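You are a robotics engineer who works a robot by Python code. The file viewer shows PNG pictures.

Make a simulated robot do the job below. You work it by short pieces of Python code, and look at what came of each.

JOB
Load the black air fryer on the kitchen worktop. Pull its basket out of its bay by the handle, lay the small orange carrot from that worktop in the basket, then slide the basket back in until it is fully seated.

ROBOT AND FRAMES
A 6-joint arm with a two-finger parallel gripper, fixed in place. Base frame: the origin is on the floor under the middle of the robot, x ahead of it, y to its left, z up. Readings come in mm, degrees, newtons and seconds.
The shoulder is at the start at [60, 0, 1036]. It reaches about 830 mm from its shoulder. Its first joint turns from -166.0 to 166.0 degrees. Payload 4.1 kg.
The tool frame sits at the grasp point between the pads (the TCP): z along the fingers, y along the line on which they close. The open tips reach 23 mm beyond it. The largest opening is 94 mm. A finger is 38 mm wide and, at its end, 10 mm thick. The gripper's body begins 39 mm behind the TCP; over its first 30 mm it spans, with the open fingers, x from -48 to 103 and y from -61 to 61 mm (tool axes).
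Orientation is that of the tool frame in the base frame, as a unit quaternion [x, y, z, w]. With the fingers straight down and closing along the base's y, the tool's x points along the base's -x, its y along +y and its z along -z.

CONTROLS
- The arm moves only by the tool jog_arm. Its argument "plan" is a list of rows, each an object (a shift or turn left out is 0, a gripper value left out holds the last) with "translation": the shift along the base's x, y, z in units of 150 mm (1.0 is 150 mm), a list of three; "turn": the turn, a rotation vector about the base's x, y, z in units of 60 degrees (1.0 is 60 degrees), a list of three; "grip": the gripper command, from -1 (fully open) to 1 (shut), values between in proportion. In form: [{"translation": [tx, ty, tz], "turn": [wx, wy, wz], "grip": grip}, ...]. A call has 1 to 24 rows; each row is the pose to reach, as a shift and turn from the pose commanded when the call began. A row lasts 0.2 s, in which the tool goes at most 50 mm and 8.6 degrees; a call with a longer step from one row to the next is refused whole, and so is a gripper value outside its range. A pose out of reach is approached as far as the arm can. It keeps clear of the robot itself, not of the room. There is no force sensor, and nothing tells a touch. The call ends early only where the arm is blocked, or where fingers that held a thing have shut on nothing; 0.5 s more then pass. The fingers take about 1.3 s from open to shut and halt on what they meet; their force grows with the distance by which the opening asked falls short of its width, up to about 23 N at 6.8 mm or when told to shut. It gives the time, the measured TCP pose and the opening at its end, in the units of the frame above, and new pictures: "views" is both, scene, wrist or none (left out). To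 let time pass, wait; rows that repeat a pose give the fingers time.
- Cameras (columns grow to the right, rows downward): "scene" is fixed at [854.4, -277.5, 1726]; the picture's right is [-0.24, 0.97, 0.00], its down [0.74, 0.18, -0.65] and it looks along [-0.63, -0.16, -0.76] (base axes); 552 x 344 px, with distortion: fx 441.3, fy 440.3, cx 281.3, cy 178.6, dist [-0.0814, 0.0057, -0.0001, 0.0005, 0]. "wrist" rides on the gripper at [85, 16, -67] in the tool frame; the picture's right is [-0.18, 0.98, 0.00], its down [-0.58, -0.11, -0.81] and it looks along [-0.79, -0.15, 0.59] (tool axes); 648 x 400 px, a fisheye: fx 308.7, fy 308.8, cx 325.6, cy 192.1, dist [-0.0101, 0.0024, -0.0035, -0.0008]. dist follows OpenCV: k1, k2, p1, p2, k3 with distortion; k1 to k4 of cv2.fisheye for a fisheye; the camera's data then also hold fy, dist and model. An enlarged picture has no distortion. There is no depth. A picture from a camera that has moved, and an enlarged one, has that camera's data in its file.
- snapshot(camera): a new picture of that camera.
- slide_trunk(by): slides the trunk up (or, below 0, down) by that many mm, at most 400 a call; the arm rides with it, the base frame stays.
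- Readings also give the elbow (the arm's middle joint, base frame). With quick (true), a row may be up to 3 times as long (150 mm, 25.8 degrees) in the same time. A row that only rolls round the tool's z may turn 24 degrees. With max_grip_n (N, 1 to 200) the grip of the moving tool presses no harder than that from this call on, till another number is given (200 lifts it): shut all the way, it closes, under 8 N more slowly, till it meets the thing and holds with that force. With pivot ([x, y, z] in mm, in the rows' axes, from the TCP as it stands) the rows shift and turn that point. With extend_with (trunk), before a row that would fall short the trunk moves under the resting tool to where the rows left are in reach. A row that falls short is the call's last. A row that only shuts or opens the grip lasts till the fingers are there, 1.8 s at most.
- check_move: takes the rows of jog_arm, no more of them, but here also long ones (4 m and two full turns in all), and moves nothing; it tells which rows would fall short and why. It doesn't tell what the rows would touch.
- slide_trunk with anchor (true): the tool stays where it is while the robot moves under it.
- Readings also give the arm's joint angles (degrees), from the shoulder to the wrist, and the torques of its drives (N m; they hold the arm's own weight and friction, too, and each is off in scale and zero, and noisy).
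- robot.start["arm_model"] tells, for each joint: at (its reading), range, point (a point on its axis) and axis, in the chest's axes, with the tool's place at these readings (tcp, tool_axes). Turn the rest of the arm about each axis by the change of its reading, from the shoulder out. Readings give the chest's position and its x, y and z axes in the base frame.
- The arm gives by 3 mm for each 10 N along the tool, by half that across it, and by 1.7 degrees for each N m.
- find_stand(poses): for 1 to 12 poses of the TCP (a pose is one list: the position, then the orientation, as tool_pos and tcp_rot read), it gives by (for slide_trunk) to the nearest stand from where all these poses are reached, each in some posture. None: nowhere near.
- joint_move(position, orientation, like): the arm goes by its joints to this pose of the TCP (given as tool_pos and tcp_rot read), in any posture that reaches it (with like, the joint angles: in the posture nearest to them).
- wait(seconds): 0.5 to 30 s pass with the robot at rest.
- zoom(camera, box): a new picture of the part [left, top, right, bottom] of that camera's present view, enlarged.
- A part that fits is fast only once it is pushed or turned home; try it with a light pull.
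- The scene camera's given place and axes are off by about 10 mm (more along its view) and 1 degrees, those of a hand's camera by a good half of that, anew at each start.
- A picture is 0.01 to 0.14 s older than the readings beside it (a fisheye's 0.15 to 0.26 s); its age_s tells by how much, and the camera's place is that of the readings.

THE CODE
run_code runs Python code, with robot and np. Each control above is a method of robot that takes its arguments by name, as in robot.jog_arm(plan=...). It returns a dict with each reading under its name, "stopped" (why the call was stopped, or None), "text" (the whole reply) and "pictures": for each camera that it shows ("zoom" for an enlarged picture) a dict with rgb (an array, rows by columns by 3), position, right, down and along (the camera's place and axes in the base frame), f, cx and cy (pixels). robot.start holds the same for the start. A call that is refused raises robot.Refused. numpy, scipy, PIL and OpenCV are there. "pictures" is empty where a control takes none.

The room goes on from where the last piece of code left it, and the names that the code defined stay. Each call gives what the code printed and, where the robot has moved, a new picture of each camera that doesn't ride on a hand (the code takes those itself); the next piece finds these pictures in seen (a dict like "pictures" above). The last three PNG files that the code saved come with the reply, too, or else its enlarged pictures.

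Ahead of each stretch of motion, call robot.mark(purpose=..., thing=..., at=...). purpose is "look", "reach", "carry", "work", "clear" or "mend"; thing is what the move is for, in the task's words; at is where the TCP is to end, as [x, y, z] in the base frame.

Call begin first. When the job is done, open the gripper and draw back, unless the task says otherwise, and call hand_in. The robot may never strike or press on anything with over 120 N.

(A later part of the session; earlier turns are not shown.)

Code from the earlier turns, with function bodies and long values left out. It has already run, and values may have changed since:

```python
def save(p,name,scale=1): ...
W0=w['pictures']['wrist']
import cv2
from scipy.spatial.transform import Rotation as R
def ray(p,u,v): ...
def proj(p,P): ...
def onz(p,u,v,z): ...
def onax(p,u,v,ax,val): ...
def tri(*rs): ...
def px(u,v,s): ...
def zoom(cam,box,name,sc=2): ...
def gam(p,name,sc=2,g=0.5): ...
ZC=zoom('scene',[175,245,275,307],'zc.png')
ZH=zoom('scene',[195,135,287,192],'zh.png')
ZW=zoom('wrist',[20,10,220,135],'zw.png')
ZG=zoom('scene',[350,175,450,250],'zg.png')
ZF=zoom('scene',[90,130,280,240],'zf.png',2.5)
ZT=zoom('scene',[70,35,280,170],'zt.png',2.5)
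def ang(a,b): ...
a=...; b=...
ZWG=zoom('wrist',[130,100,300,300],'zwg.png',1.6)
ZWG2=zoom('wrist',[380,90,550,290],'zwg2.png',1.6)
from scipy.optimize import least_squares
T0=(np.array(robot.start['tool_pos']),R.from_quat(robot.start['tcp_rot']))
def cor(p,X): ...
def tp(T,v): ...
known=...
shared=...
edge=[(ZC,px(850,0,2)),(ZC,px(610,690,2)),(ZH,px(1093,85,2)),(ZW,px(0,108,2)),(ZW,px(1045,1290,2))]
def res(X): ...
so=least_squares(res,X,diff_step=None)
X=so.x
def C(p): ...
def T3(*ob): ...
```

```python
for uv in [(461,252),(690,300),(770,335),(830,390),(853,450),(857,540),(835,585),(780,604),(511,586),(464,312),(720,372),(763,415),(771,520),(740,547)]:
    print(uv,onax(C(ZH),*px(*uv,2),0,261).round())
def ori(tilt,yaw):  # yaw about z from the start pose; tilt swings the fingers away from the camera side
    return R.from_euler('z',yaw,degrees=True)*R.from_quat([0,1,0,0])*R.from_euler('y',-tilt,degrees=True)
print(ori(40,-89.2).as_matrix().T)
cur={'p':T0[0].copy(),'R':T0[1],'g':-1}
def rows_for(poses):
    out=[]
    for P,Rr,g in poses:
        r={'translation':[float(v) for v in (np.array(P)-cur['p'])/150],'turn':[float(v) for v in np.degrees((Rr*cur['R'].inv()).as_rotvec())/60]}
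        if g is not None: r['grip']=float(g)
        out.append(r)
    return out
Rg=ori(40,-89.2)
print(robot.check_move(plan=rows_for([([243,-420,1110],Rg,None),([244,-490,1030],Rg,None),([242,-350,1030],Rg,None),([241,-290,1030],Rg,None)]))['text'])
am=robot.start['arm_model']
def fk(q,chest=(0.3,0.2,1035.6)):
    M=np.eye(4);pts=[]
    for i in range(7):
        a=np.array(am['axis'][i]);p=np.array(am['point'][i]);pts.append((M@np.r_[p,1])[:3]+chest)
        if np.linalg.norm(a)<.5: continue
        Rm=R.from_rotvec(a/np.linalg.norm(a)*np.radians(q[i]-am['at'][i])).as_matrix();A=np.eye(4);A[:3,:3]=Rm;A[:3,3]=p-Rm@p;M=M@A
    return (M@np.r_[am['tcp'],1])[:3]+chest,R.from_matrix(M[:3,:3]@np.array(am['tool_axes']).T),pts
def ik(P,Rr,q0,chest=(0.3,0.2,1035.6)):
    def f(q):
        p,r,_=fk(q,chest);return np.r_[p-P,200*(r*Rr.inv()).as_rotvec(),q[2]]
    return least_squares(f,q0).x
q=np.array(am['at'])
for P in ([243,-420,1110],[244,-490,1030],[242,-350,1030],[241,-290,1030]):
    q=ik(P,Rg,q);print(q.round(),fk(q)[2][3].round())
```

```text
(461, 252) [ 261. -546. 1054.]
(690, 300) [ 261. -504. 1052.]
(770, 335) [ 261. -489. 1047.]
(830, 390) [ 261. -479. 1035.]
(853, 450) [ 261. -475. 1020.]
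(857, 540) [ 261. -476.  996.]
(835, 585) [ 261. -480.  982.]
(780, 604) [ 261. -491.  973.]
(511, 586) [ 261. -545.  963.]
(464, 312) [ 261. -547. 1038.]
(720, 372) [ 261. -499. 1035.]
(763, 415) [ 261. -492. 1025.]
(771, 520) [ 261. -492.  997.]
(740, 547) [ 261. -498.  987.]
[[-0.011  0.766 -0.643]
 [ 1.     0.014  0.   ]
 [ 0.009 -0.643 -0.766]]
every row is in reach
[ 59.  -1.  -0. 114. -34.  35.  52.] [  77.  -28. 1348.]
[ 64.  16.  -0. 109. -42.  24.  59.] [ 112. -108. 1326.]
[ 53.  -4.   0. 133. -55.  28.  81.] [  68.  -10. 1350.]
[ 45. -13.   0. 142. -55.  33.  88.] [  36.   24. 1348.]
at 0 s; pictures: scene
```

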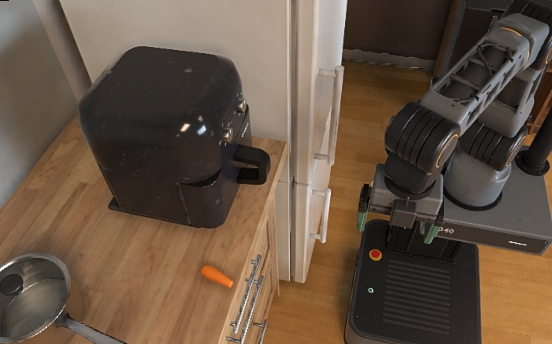

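```python
from scipy.spatial.transform import Slerp
from scipy.interpolate import PchipInterpolator
def path(way,step=36,dang=7.5,grip=None,nmin=2):
    # smooth path through waypoints [(P,R),...], eased at both ends
    Ps=[cur['p']]+[np.array(w[0],float) for w in way];Rs=[cur['R']]+[w[1] for w in way]
    c=[0]
    for i in range(len(way)):
        c.append(c[-1]+max(np.linalg.norm(Ps[i+1]-Ps[i])/step,np.degrees((Rs[i+1]*Rs[i].inv()).magnitude())/dang,1e-3))
    fp=PchipInterpolator(c,np.array(Ps));fr=Slerp(c,R.concatenate(Rs))
    n=max(nmin,int(np.ceil(c[-1]+1.0)))
    while True:
        w=np.ones(n)
        if n>=3: w[0]=.5;w[-1]=.4
        if n>=6: w[1]=.85;w[-2]=.8
        s=np.minimum(np.cumsum(w)/w.sum()*c[-1],c[-1])
        ps=[(fp(t),fr(t),grip) for t in s]
        al=[(cur['p'],cur['R'],None)]+ps
        if all(np.linalg.norm(al[i+1][0]-al[i][0])<48 and np.degrees((al[i+1][1]*al[i][1].inv()).magnitude())<8.4 for i in range(n)): return ps
        n+=1
def run(ps,**kw):
    global last
    r=robot.jog_arm(plan=rows_for(ps),**kw); last=r
    if r['stopped']: print('STOPPED',r['text']); cur['p']=np.array(r['tool_pos']);cur['R']=R.from_quat(r['tcp_rot'])
    else: cur['p']=np.array(ps[-1][0],float);cur['R']=ps[-1][1]
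    print('t',r['time'],'cmd',cur['p'].round(1),'pos',r['tool_pos'],'rot err',np.degrees((R.from_quat(r['tcp_rot'])*cur['R'].inv()).as_rotvec()).round(2),'w',r['width'],'\n q',r['joint angles'],'tau',r['joint torques'],'chest',r['chest position'])
    return r
def Tn(): return (np.array(last['tool_pos']),R.from_quat(last['tcp_rot']))
def wsnap(name,g=0.7):
    p=robot.snapshot(camera='wrist')['pictures']['wrist'];p['T']=Tn();gam(p,name,2,g);return p
def wzoom(box,name,g=0.6,sc=1.6):
    p=robot.zoom(camera='wrist',box=box)['pictures']['zoom'];p['T']=Tn();gam(p,name,sc,g);return p
def szoom(box,name,g=0.6,sc=2):
    p=robot.zoom(camera='scene',box=box)['pictures']['zoom'];gam(p,name,sc,g);return p
Rg=ori(30,-89.2)
robot.mark(purpose='reach',thing='air fryer basket handle',at=[244,-492,1030])
ps=path([([243,-435,1108],Rg)],grip=-1);print(len(ps))
run(ps)
W1=wsnap('w1.png')
ZG1=szoom([205,105,345,195],'zg1.png',sc=2.5)
```

```text
14
t 3.3 cmd [ 243. -435. 1108.] pos [242.3, -435.4, 1108.4] rot err [ 0.16 -0.14 -0.09] w 94.2 
 q [62.5, 5.0, 0.0, 105.0, -18.5, 44.4, 37.1] tau [-0.48, -12.66, 1.32, -8.79, -0.32, -0.4, -0.03] chest [0.3, 0.2, 1035.6]
at 3 s; pictures: scene, w1.png, zg1.png
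```

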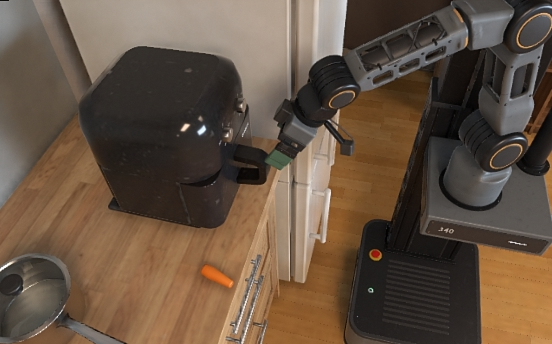

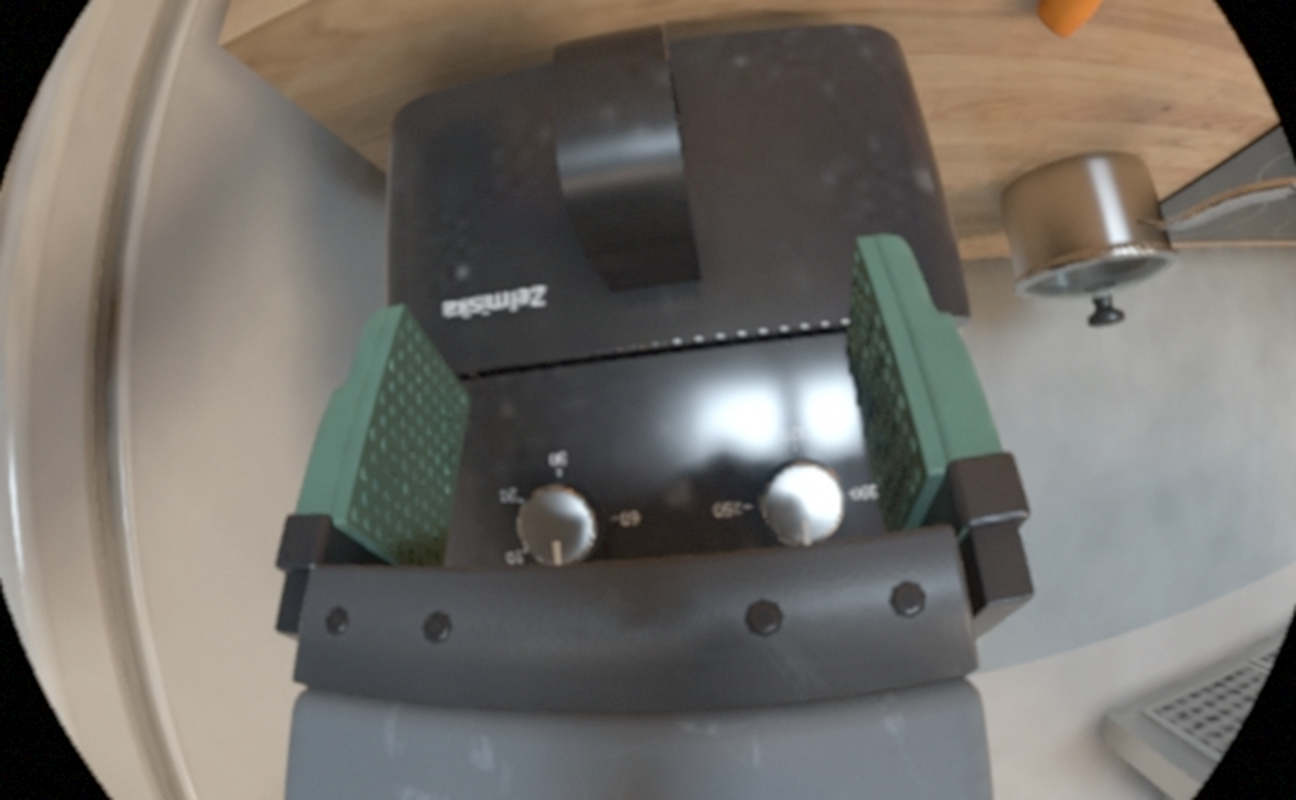

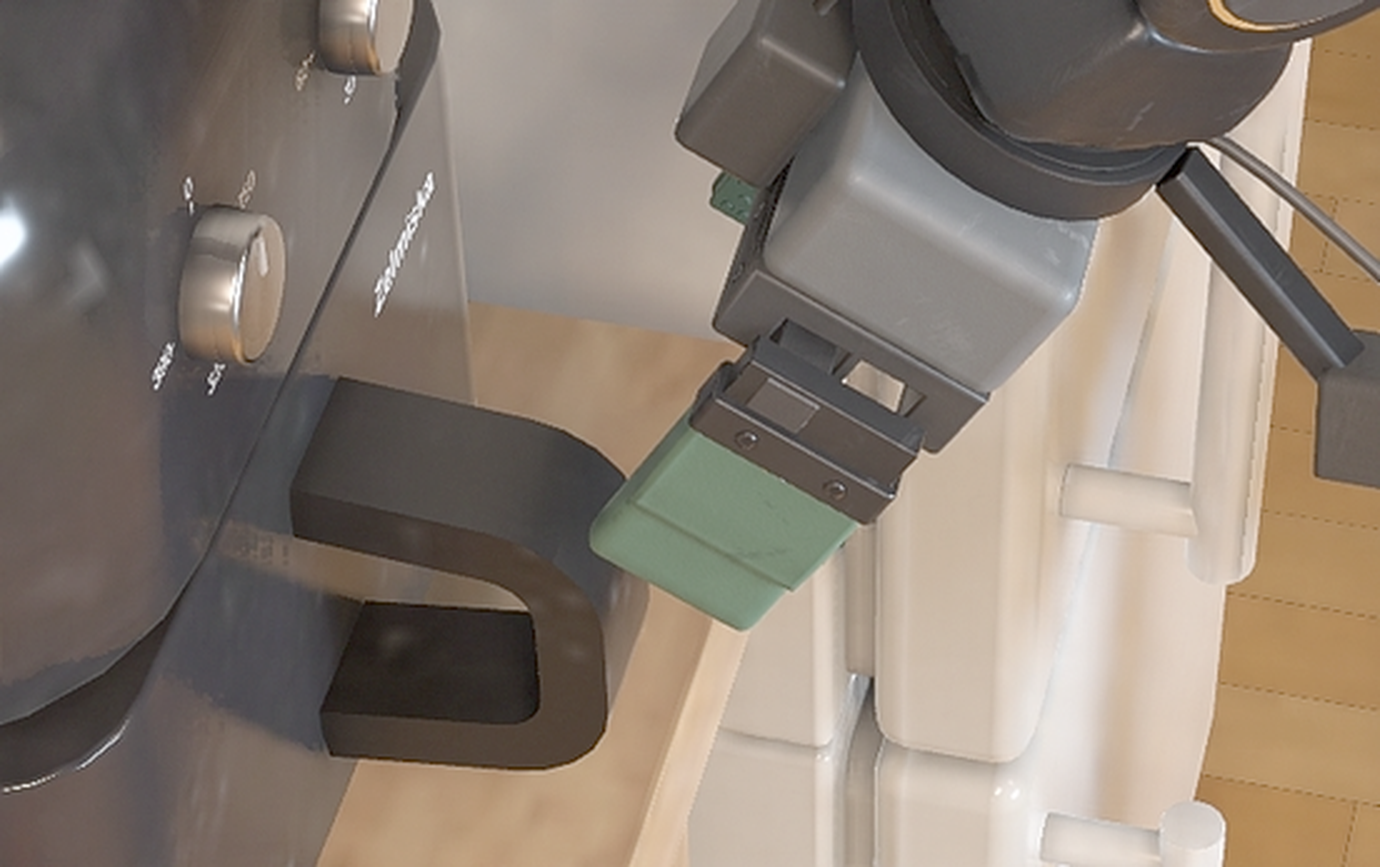

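```python
T1=Tn()
W1a=wzoom([200,0,420,200],'w1a.png')
W1b=wzoom([240,190,460,300],'w1b.png')
W1c=wzoom([80,0,240,130],'w1c.png')
print(T3((ZH,px(520,112,2)),(W1,px(611,290,2))),T3((ZH,px(461,252,2)),(W1,px(700,279,2))),T3((ZH,px(1093,85,2)),(W1,px(221,45,2))))
for v in ([19,57,23],[-19,57,23],[-19,-47.5,23]): print(2.5*proj(C(ZG1),tp(T1,v)))
```

```text
(array([ 220.6, -548.2, 1050. ]), [0.6, 0.6]) (array([ 256. , -547.6, 1050.2]), [1.2, 1.2]) (array([  41.6, -486.7,  901. ]), [0.3, 0.3])
[755.976 628.968]
[596.818 539.317]
[721.323 200.647]
at 3 s; pictures: w1a.png, w1b.png, w1c.png
```

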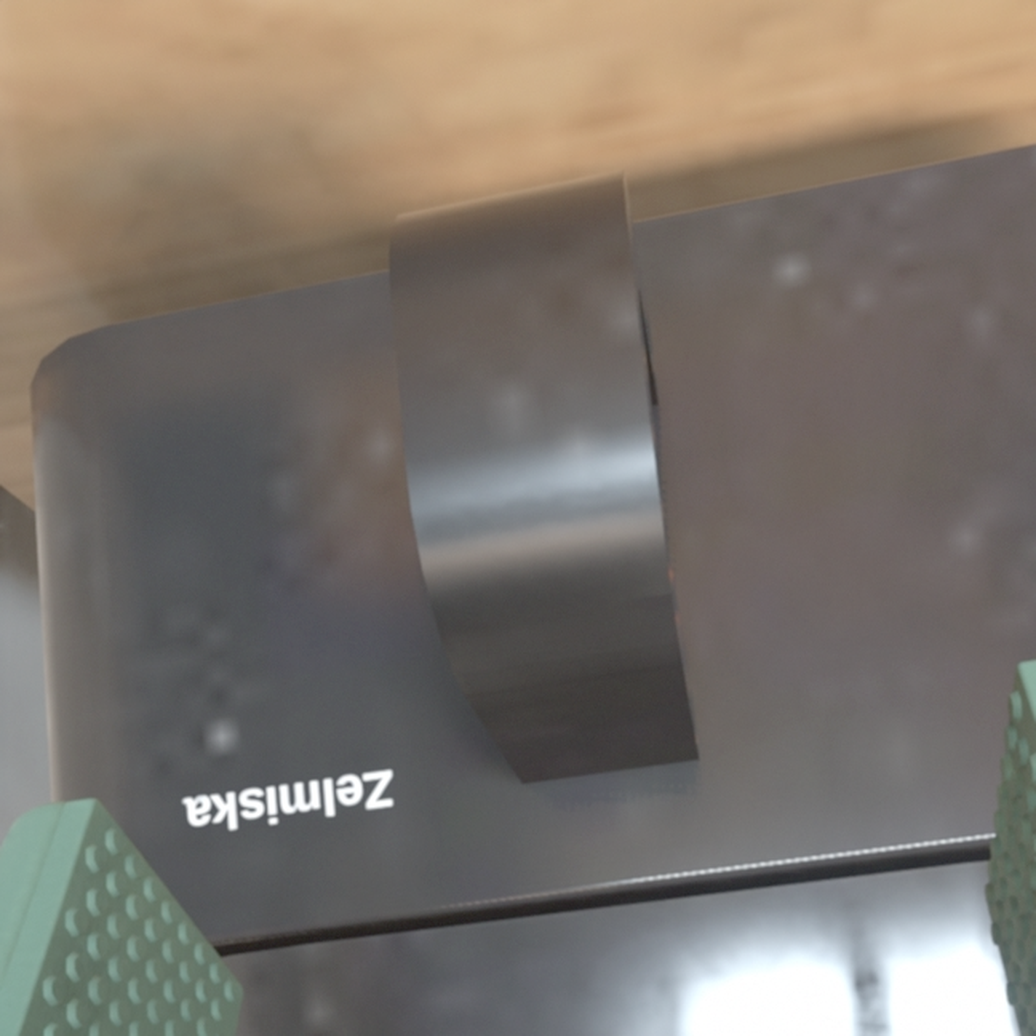

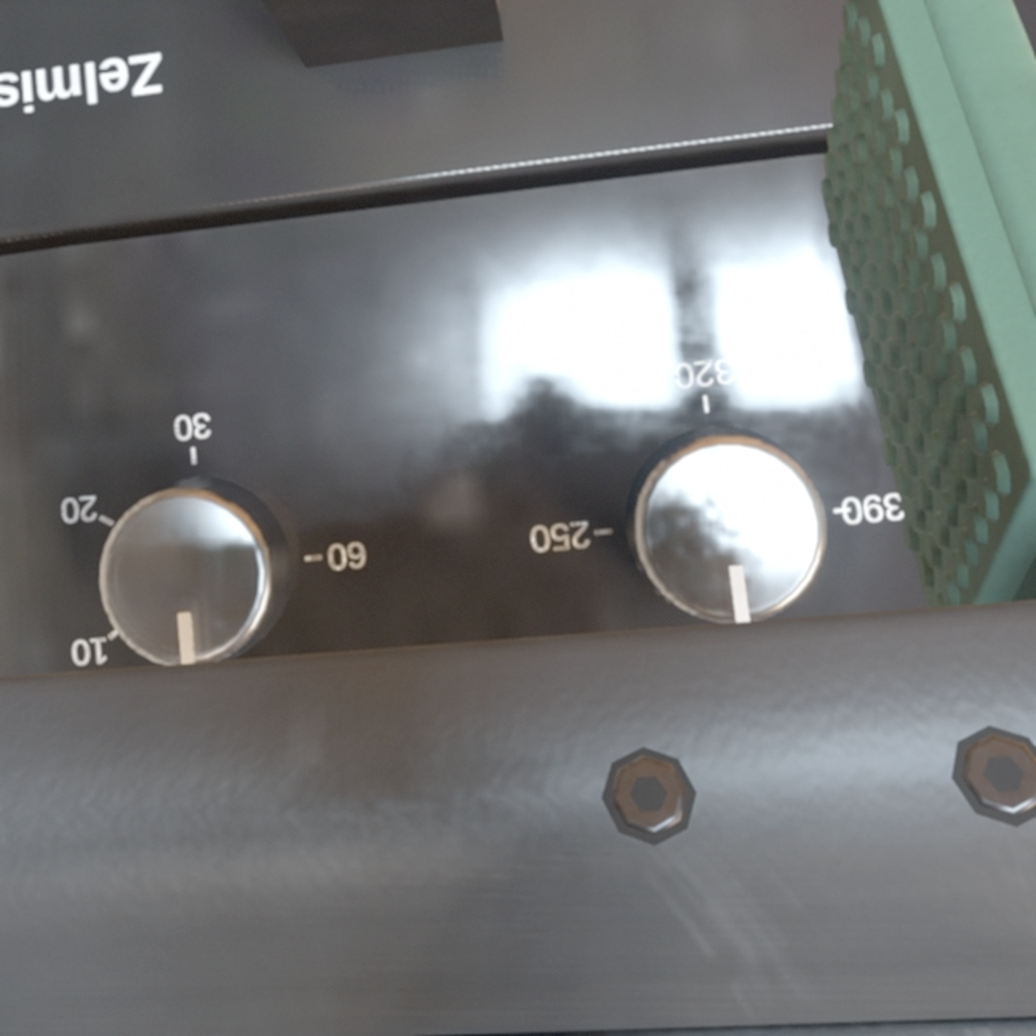

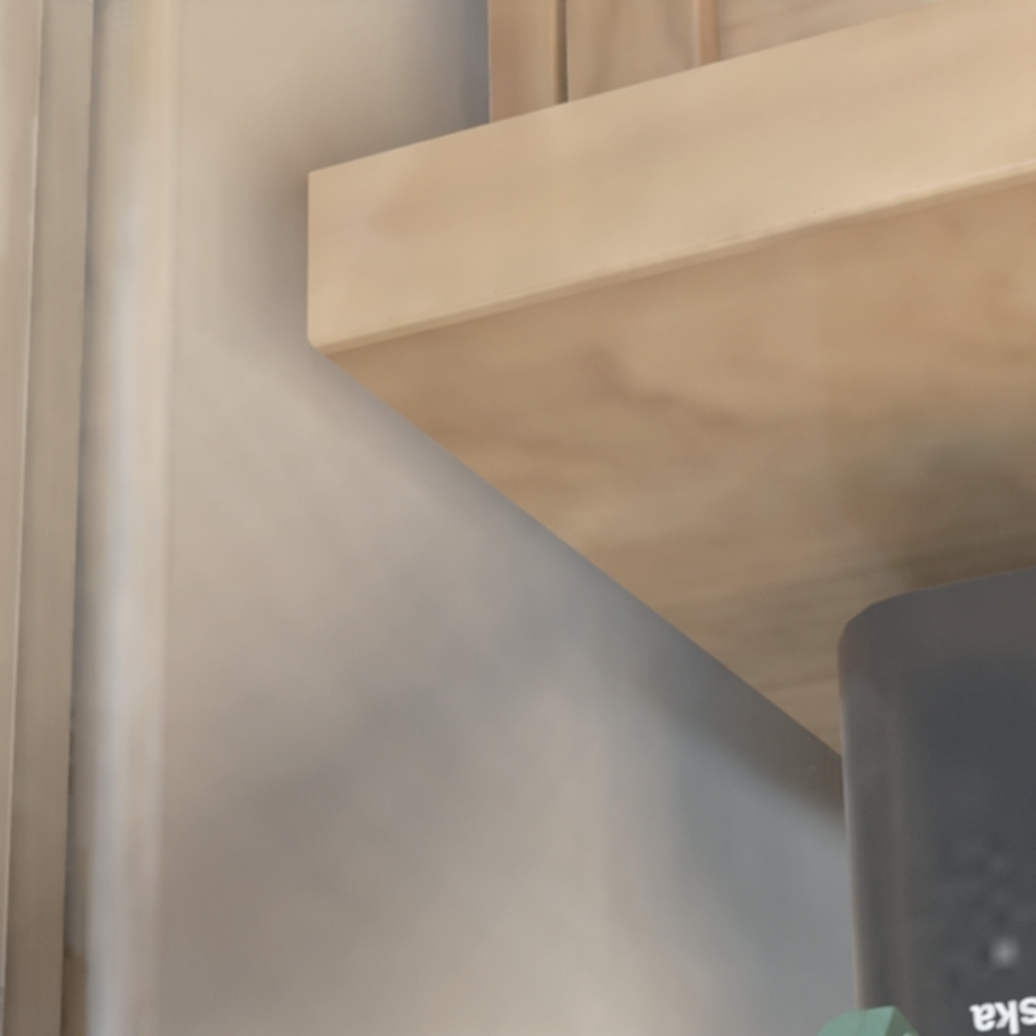

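```python
shared['h1']=[(ZH,px(520,112,2)),(W1a,px(524,783,1.6))]
shared['h2']=[(ZH,px(461,252,2)),(W1a,px(699,758,1.6))]
shared['cc']=[(ZH,px(1096,85,2)),(W1c,px(312,347,1.6))]
shared['390']=[(ZG1,px(163,367,2.5)),(W1b,px(873,509,1.6))]
shared['30']=[(ZG1,px(349,92,2.5)),(W1b,px(192,428,1.6))]
shared['Z']=[(ZG1,px(405,244,2.5)),(W1a,px(291,799,1.6))]
edge+= [(W1c,px(312,347,1.6)),(W1c,px(1030,167,1.6))]
known+=[(ZG1,px(665,592,2.5),tp(T1,[0,55.5,23]),1.),(ZG1,px(710,203,2.5),tp(T1,[-19,-47.5,23]),1.)]
so=least_squares(res,X);X=so.x;print(X,so.cost);print(np.sqrt(np.diag(np.linalg.inv(so.jac.T@so.jac))))
for k in shared: print(k,T3(*shared[k]))
h1=T3(*shared['h1'])[0];h2=T3(*shared['h2'])[0]
for uv in [(461,252),(690,300),(770,335),(830,390),(853,450),(857,540),(835,585),(780,604),(511,586),(464,312),(720,372),(763,415),(771,520),(740,547)]:
    print(uv,onax(C(ZH),*px(*uv,2),0,h2[0]).round())
a,b=onz(C(W1a),*px(120,324,1.6),933),onz(C(W1a),*px(1034,146,1.6),933);print('bottom W1',a,b,ang(a,b))
a,b=onz(C(W1a),*px(225,941,1.6),1075),onz(C(W1a),*px(990,839,1.6),1075);print('top W1',a,b,ang(a,b))
a,b=onz(C(ZF),*px(1003,655,2.5),933),onz(C(ZF),*px(1093,428,2.5),933);print('front bottom',a,b,ang(b,a))
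a,b=onz(C(ZF),*px(245,616,2.5),933),onz(C(ZF),*px(735,714,2.5),933);print('side bottom',a,b,ang(a,b))
a,b=onz(C(ZW),*px(0,522,2),933),onz(C(ZW),*px(420,890,2),933);print('front bottom W',a,b,ang(a,b))
z=1220
a,b=onz(C(ZT),*px(520,84,2.5),z),onz(C(ZT),*px(920,139,2.5),z);print('top far',a,b,ang(a,b))
a,b=onz(C(ZT),*px(970,210,2.5),z),onz(C(ZT),*px(840,445,2.5),z);print('top front',a,b,ang(a,b))
print([onax(C(W1a),*px(*uv,1.6),1,-477).round(1) for uv in [(397,370),(642,340)]])
```

```text
[   2.575   -0.276   -6.629   -1.07     0.111   -0.107   13.24     6.272
    2.655   -0.158   -0.436    0.169  907.818 -480.341    0.368] 15.197146585128191
[2.894 3.031 3.548 0.233 0.252 0.173 1.107 0.766 0.916 0.217 0.22  0.245
 2.992 1.669 0.222]
tip (array([ 480. , -489.4,  919.9]), [0.1, 0.1])
b1 (array([ 334.5, -479.4,  799.6]), [0.1, 0.1])
b2 (array([ 333.5, -479.9,  695.7]), [0.1, 0.1])
h1 (array([ 220.8, -544.6, 1052.9]), [0.1, 0.1])
h2 (array([ 256. , -544.3, 1052.6]), [0.2, 0.2])
cc (array([  45.2, -481.4,  907.5]), [0.0, 0.0])
390 (array([ 307.3, -545. , 1138.6]), [0.3, 0.3])
30 (array([ 194.3, -544.6, 1114.7]), [0.2, 0.2])
Z (array([ 172.4, -544. , 1049.8]), [0.1, 0.1])
(461, 252) [ 256. -544. 1052.]
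(690, 300) [ 256. -502. 1050.]
(770, 335) [ 256. -488. 1044.]
(830, 390) [ 256. -478. 1033.]
(853, 450) [ 256. -474. 1018.]
(857, 540) [ 256. -475.  993.]
(835, 585) [ 256. -479.  979.]
(780, 604) [ 256. -490.  971.]
(511, 586) [ 256. -544.  961.]
(464, 312) [ 256. -545. 1037.]
(720, 372) [ 256. -498. 1032.]
(763, 415) [ 256. -491. 1023.]
(771, 520) [ 256. -491.  994.]
(740, 547) [ 256. -497.  985.]
bottom W1 [ 136.961 -551.373  933.   ] [ 336.809 -552.639  933.   ] -0.4
top W1 [ 149.933 -557.373 1075.   ] [ 308.646 -547.775 1075.   ] 3.5
front bottom [ 329.39  -547.049  933.   ] [ 234.982 -547.737  933.   ] 0.4
side bottom [ 369.835 -784.386  933.   ] [ 369.394 -619.779  933.   ] 90.2
front bottom W [ 263.271 -550.622  933.   ] [ 341.604 -550.705  933.   ] -0.1
top far [ 143.009 -756.489 1220.   ] [ 144.717 -614.58  1220.   ] 89.3
top front [ 178.536 -585.494 1220.   ] [ 296.119 -583.246 1220.   ] 1.1
[array([ 220.5, -477. , 1007.4]), array([ 256.7, -477. , 1009.8])]
at 3 s; pictures: none, as the robot has not moved
```

```python
Rg=ori(30,-89.8);G=np.array([238.8,-491,1030])
robot.mark(purpose='reach',thing='air fryer basket handle',at=G.tolist())
ps=path([(G,Rg)],step=28,grip=-1)+[(G,Rg,1)]
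run(ps)
W2=wsnap('w2.png')
ZG2=szoom([205,105,345,195],'zg2.png',sc=2.5)
```

```text
t 6.2 cmd [ 238.8 -491.  1030. ] pos [240.1, -491.7, 1030.8] rot err [ 0.16 -0.11 -0.  ] w 35.8 
 q [66.1, 18.1, 0.0, 102.0, -20.8, 33.9, 38.4] tau [0.39, -15.27, 1.3, -8.11, -0.43, -0.08, 0.02] chest [0.6, 0.1, 1035.6]
at 6 s; pictures: scene, w2.png, zg2.png
```

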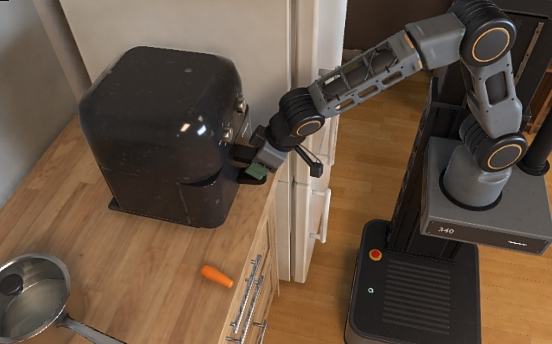

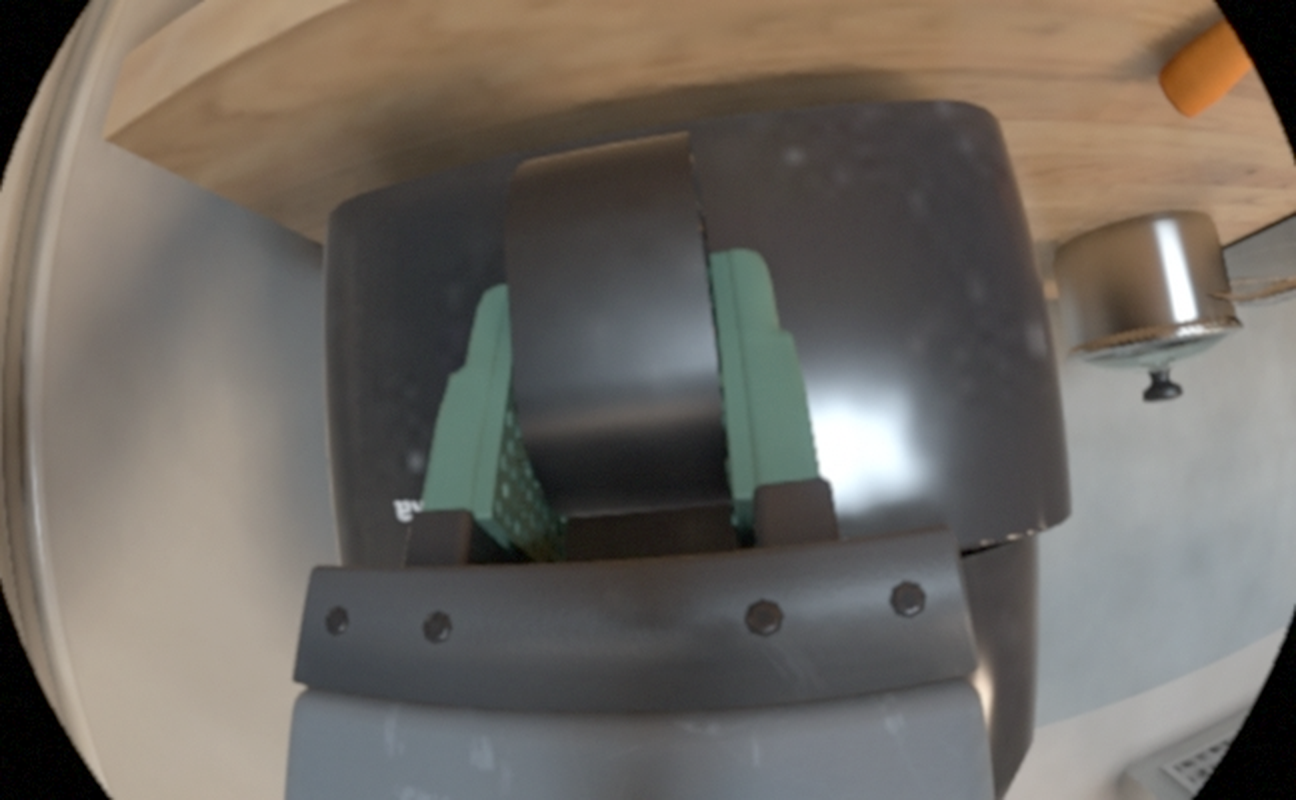

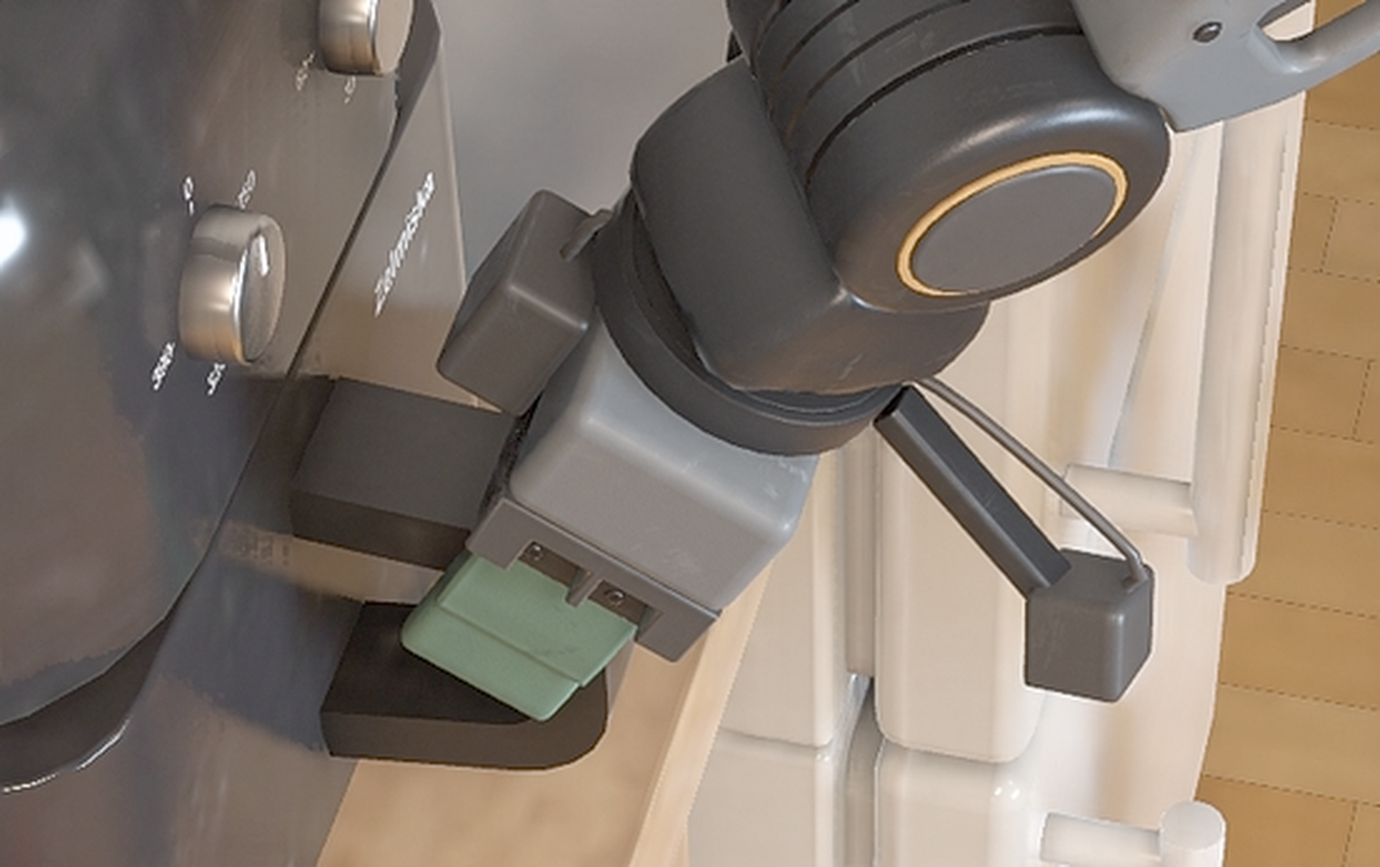

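```python
T2=Tn()
robot.mark(purpose='work',thing='pull the air fryer basket out by its handle',at=[240,-350,1030])
run(path([([240,-421,1030],Rg)],step=14,grip=1))
W3=wsnap('w3.png')
ZF3=szoom([90,130,280,240],'zf3.png',sc=2.5)
ZG3=szoom([170,100,340,250],'zg3.png',sc=2.5)
```

```text
t 8.0 cmd [ 240. -421. 1030.] pos [240.8, -422.4, 1028.5] rot err [-0.08  0.08 -0.22] w 35.8 
 q [61.7, 7.8, 0.0, 115.9, -26.6, 32.0, 48.0] tau [-0.73, -13.14, 1.37, -6.69, -0.12, 0.05, -0.12] chest [0.6, -0.1, 1035.6]
at 8 s; pictures: scene, w3.png, zf3.png, zg3.png
```

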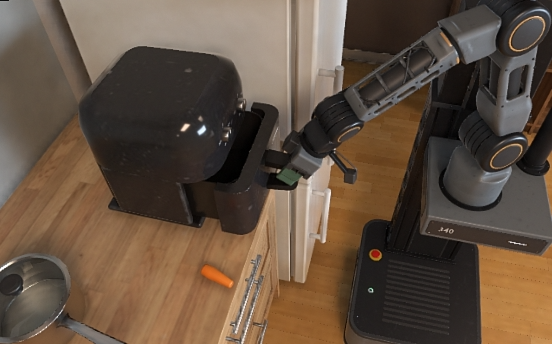

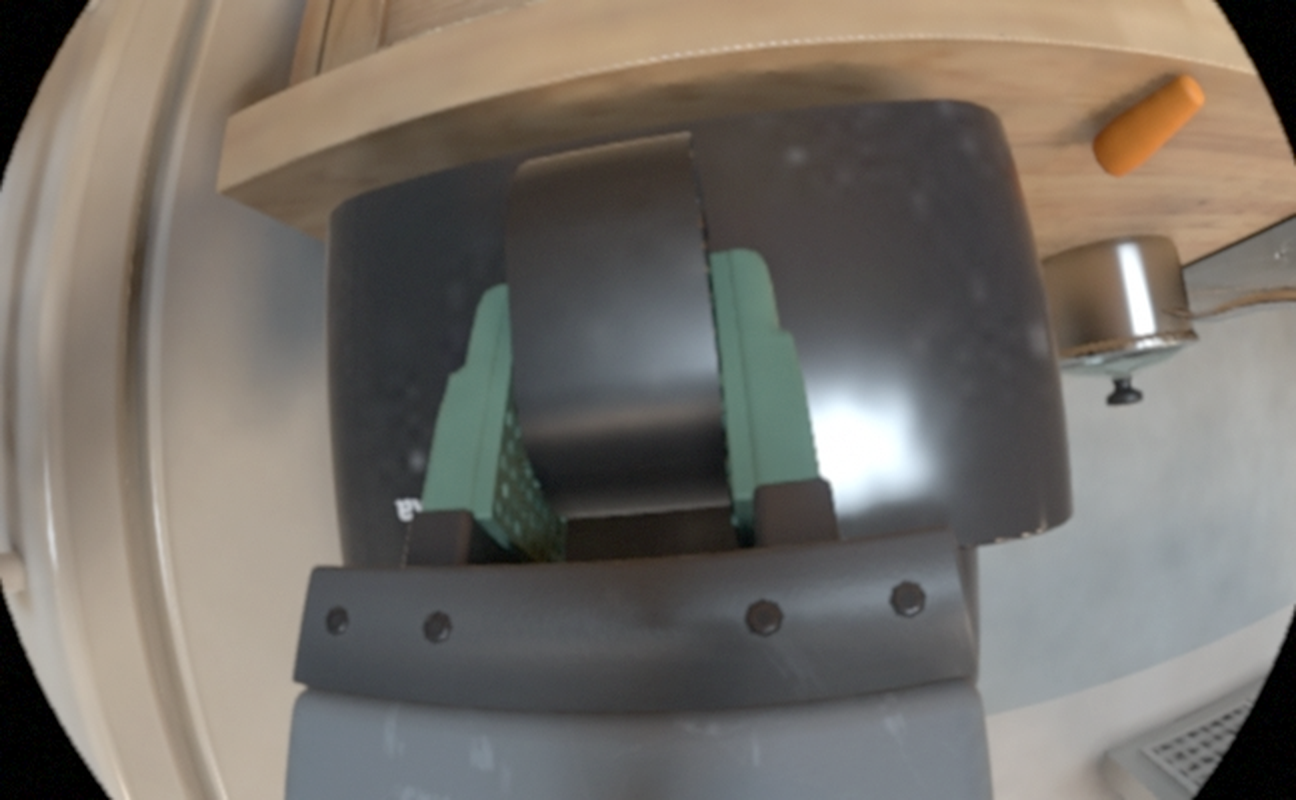

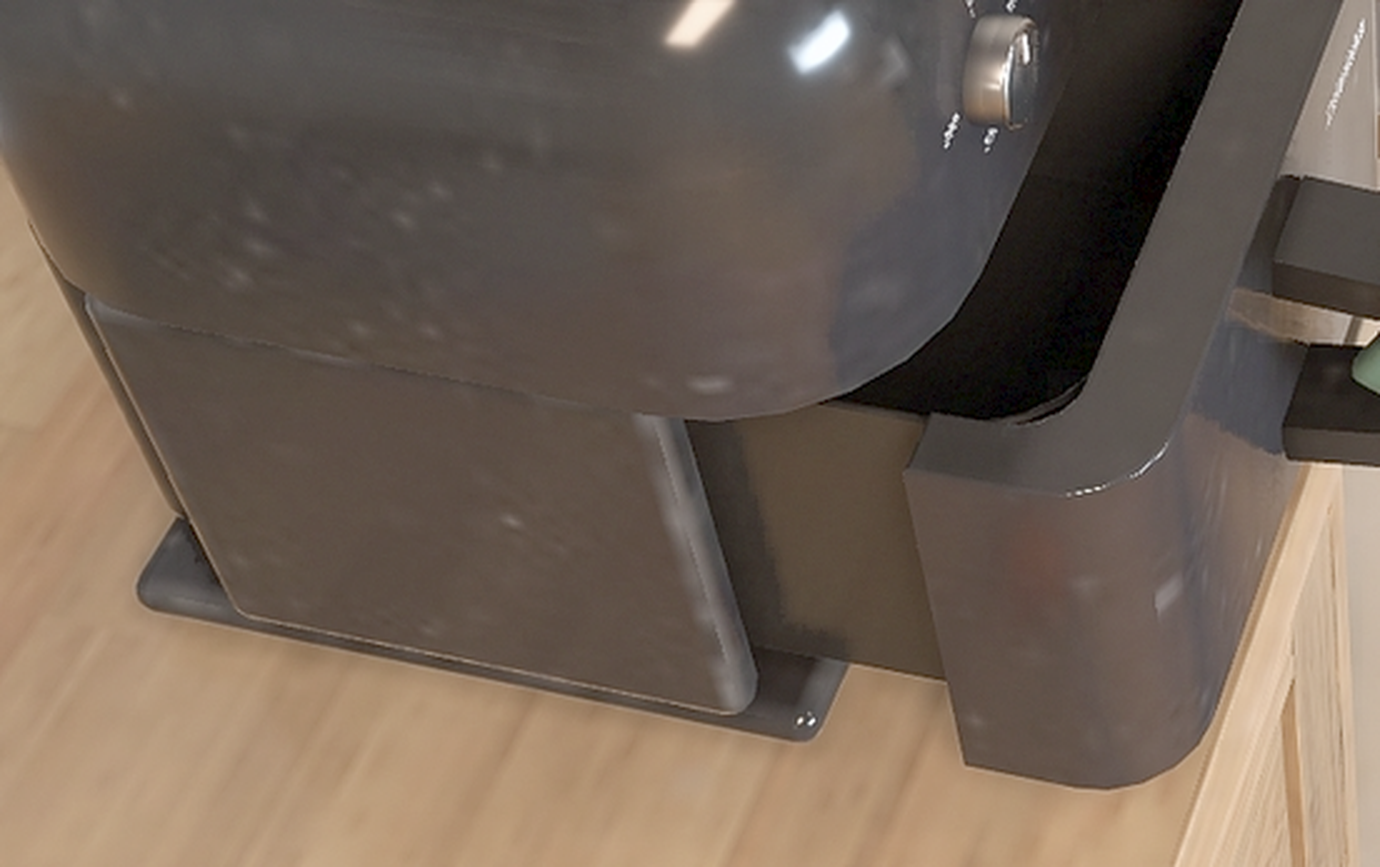

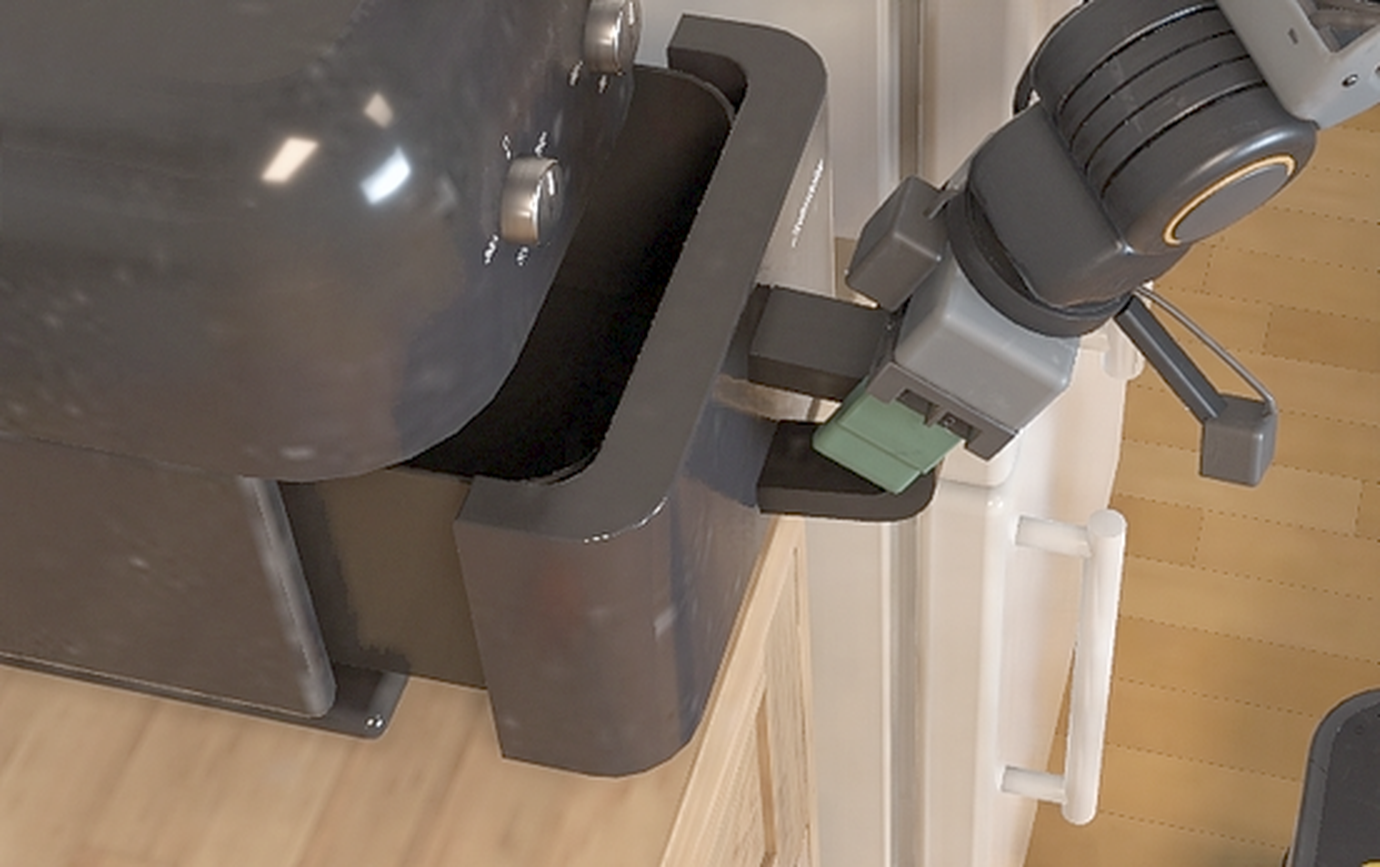

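```python
T3p=Tn()
print('handle corner',onax(C(ZG3),*px(750,351,2.5),0,256),onax(C(ZG3),*px(771,286,2.5),0,220.8),'logo',onax(C(ZG3),*px(807,203,2.5),0,172.4))
print('rim z from seated view',onax(C(W1a),*px(225,941,1.6),1,-545),onax(C(W1a),*px(990,837,1.6),1,-545))
print('bottom z',onax(C(W1a),*px(300,287,1.6),1,-545),onax(C(W1a),*px(800,190,1.6),1,-545))
for uv in [(456,519),(474,477),(530,482),(598,455),(660,305),(746,85),(668,47),(683,15),(823,90),(680,470),(402,465),(640,66)]:
    print(uv,onz(C(ZG3),*px(*uv,2.5),1076).round())
print('tub bottom',onax(C(ZG3),*px(410,677,2.5),0,347),onax(C(ZG3),*px(485,687,2.5),0,347))
print('base plate',onz(C(ZF3),*px(810,738,2.5),912),onz(C(ZF3),*px(142,602,2.5),912))
print('knob',onax(C(ZG3),*px(547,200,2.5),0,283))
# gripper shape in the tool frame
for n,uv,y in [('cam',(1200,475),30),('cam',(1257,487),30),('cam',(1260,432),30),('cam',(1202,422),30),('rail',(985,460),48),('rail',(862,385),48),('box',(885,233),18),('box',(862,293),18)]:
    print(n,T3p[1].inv().apply(onax(C(ZG3),*px(*uv,2.5),0,240.8+y)-T3p[0]).round())
W3c=wzoom([520,10,630,110],'w3c.png',g=.8)
gam(ZG3,'zg3b.png',2.5,0.3)
```

```text
handle corner [ 256.    -474.678 1053.446] [ 220.8   -476.316 1052.04 ] logo [ 172.4   -475.06  1050.207]
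rim z from seated view [ 155.828 -545.    1077.13 ] [ 308.152 -545.    1075.121]
bottom z [ 182.067 -545.     937.772] [ 288.66  -545.     938.407]
(456, 519) [ 372. -543. 1076.]
(474, 477) [ 354. -543. 1076.]
(530, 482) [ 352. -524. 1076.]
(598, 455) [ 335. -505. 1076.]
(660, 305) [ 262. -505. 1076.]
(746, 85) [ 140. -507. 1076.]
(668, 47) [ 125. -543. 1076.]
(683, 15) [ 104. -543. 1076.]
(823, 90) [ 136. -477. 1076.]
(680, 470) [ 335. -476. 1076.]
(402, 465) [ 354. -569. 1076.]
(640, 66) [ 138. -551. 1076.]
tub bottom [ 347.    -590.137  938.087] [ 347.    -559.334  941.383]
base plate [ 359.506 -602.662  912.   ] [ 359.365 -833.367  912.   ]
knob [ 283.    -533.62  1140.641]
cam [ 91.  30. -72.]
cam [109.  30. -82.]
cam [  93.   30. -105.]
cam [ 76.  30. -95.]
rail [ 23.  48. -43.]
rail [-29.  48. -46.]
box [-50.  18. -84.]
box [-42.  18. -54.]
at 8 s; pictures: w3c.png, zg3b.png
```

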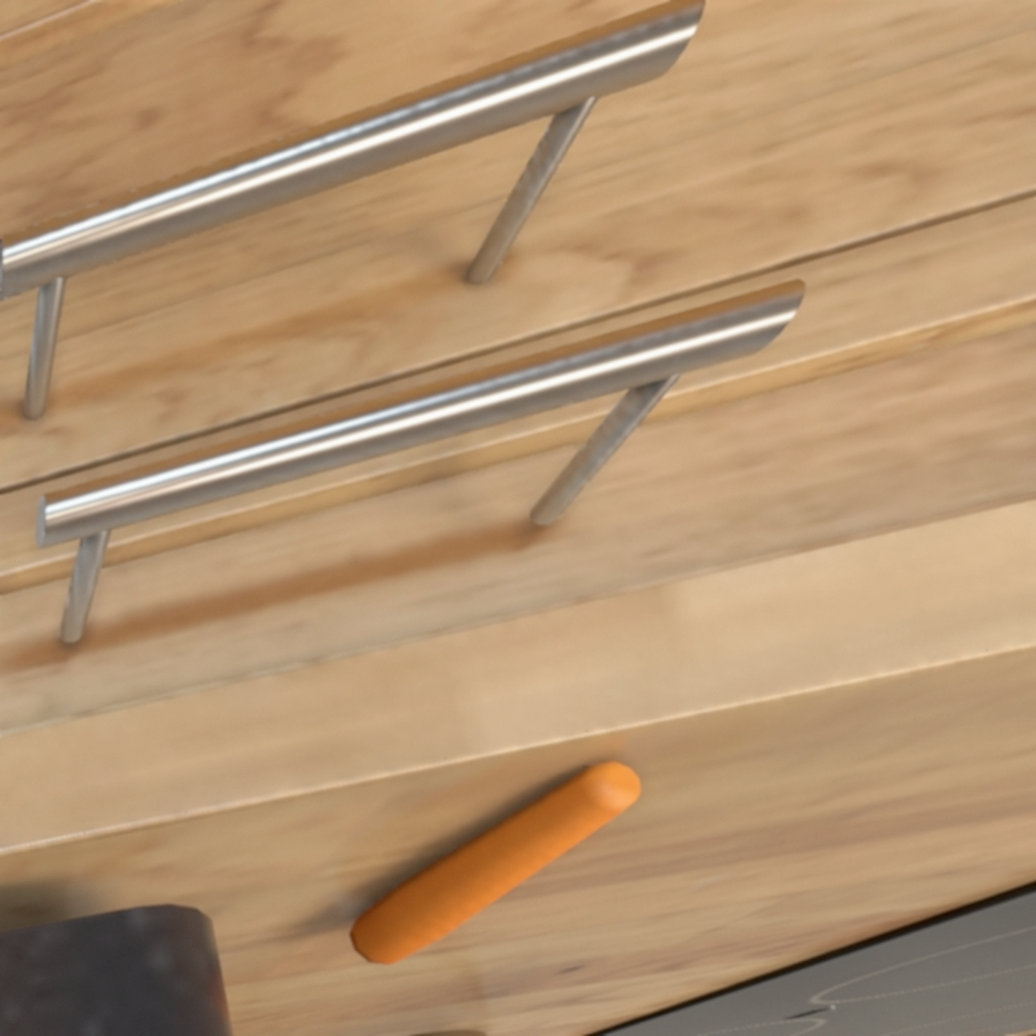

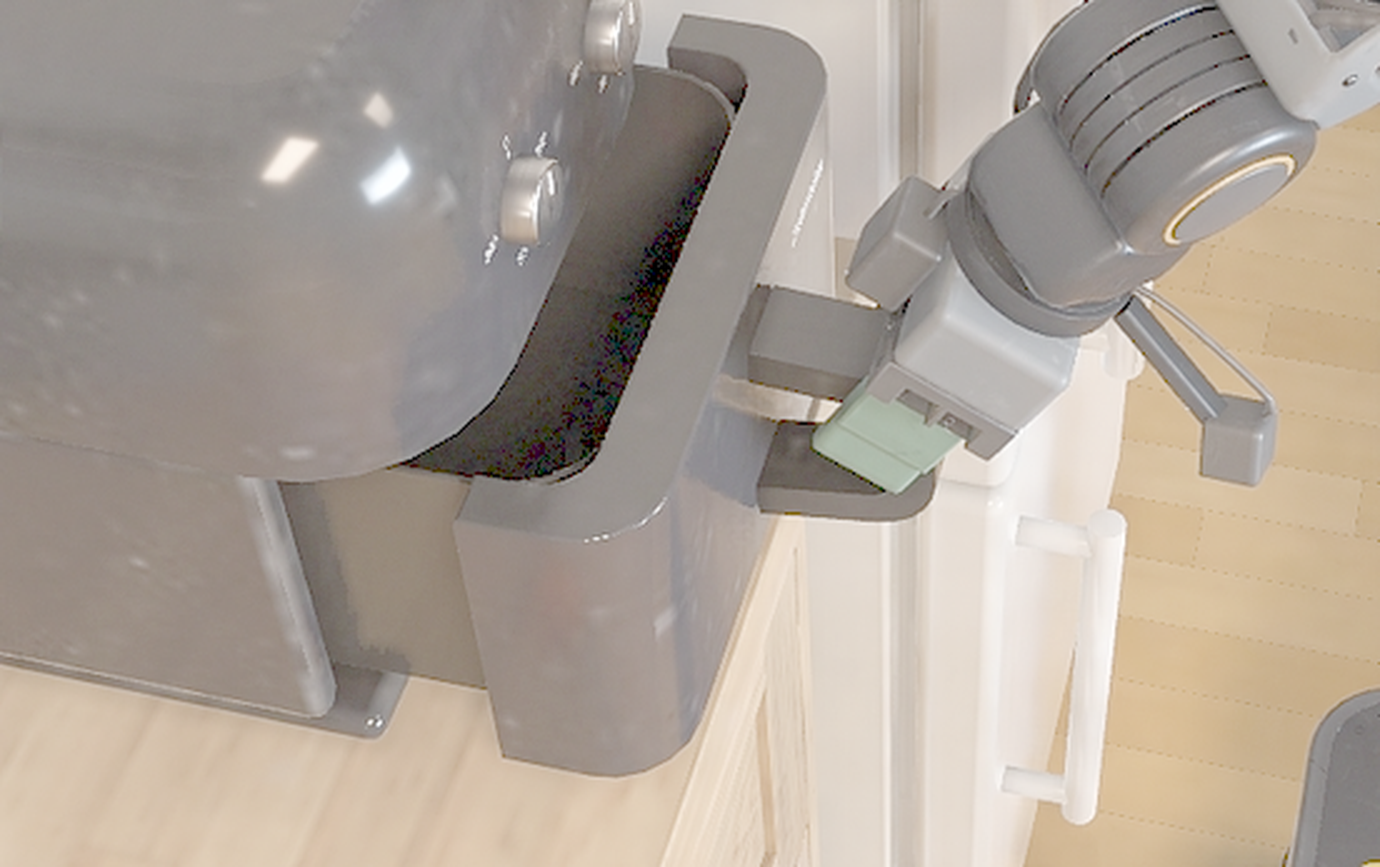

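```python
def shift(a,b,box,m=25):
    l,t,r,bt=box
    A=cv2.cvtColor(a['rgb'],cv2.COLOR_RGB2GRAY).astype(np.float32);B=cv2.cvtColor(b['rgb'],cv2.COLOR_RGB2GRAY).astype(np.float32)
    l0,t0=max(l-m,0),max(t-m,0)
    c=cv2.matchTemplate(B[t0:bt+m,l0:r+m],A[t:bt,l:r],cv2.TM_CCOEFF_NORMED);_,v,_,(x,y)=cv2.minMaxLoc(c)
    return x+l0-l,y+t0-t,round(v,2)
def body():
    p=robot.zoom(camera='scene',box=[90,130,280,240])['pictures']['zoom'];return shift(ZF,p,(40,180,130,265))
robot.mark(purpose='work',thing='pull the air fryer basket out by its handle',at=[240,-323,1030])
for d,st in ((140,14),(156,7),(168,6)):
    r=run(path([([240,-491+d,1030],Rg)],step=st,grip=1))
    b=body();lag=cur['p'][1]-r['tool_pos'][1];print(d,'body px',b,'lag',lag)
    if r['stopped'] or abs(b[0])>1 or lag>3: break
W4=wsnap('w4.png')
ZG4=szoom([170,100,340,250],'zg4.png',g=.45,sc=2.5)
```

```text
t 9.7 cmd [ 240. -351. 1030.] pos [240.2, -351.2, 1028.9] rot err [-0.08  0.08 -0.22] w 35.9 
 q [55.7, -2.4, 0.0, 127.9, -31.4, 32.8, 57.7] tau [0.31, -10.62, 1.39, -7.81, -0.58, 0.25, 0.02] chest [0.5, 0.2, 1035.8]
140 body px (0, 0, 1.0) lag 0.19999999999998863
t 10.9 cmd [ 240. -335. 1030.] pos [239.1, -335.6, 1030.2] rot err [-0.08  0.08 -0.22] w 36.0 
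 q [54.0, -4.7, 0.0, 130.4, -32.3, 33.5, 59.9] tau [0.04, -9.17, 1.27, -8.13, -0.96, 0.2, 0.08] chest [0.4, 0.3, 1035.8]
156 body px (0, 0, 1.0) lag 0.6000000000000227
t 11.9 cmd [ 240. -323. 1030.] pos [239.9, -322.8, 1029.1] rot err [-0.08  0.08 -0.22] w 36.0 
 q [52.6, -6.5, 0.0, 132.2, -32.9, 34.1, 61.7] tau [-0.42, -7.16, 1.24, -7.14, -0.18, 0.18, -0.07] chest [0.3, 0.3, 1035.8]
168 body px (0, 0, 1.0) lag -0.19999999999998863
at 12 s; pictures: scene, w4.png, zg4.png
```

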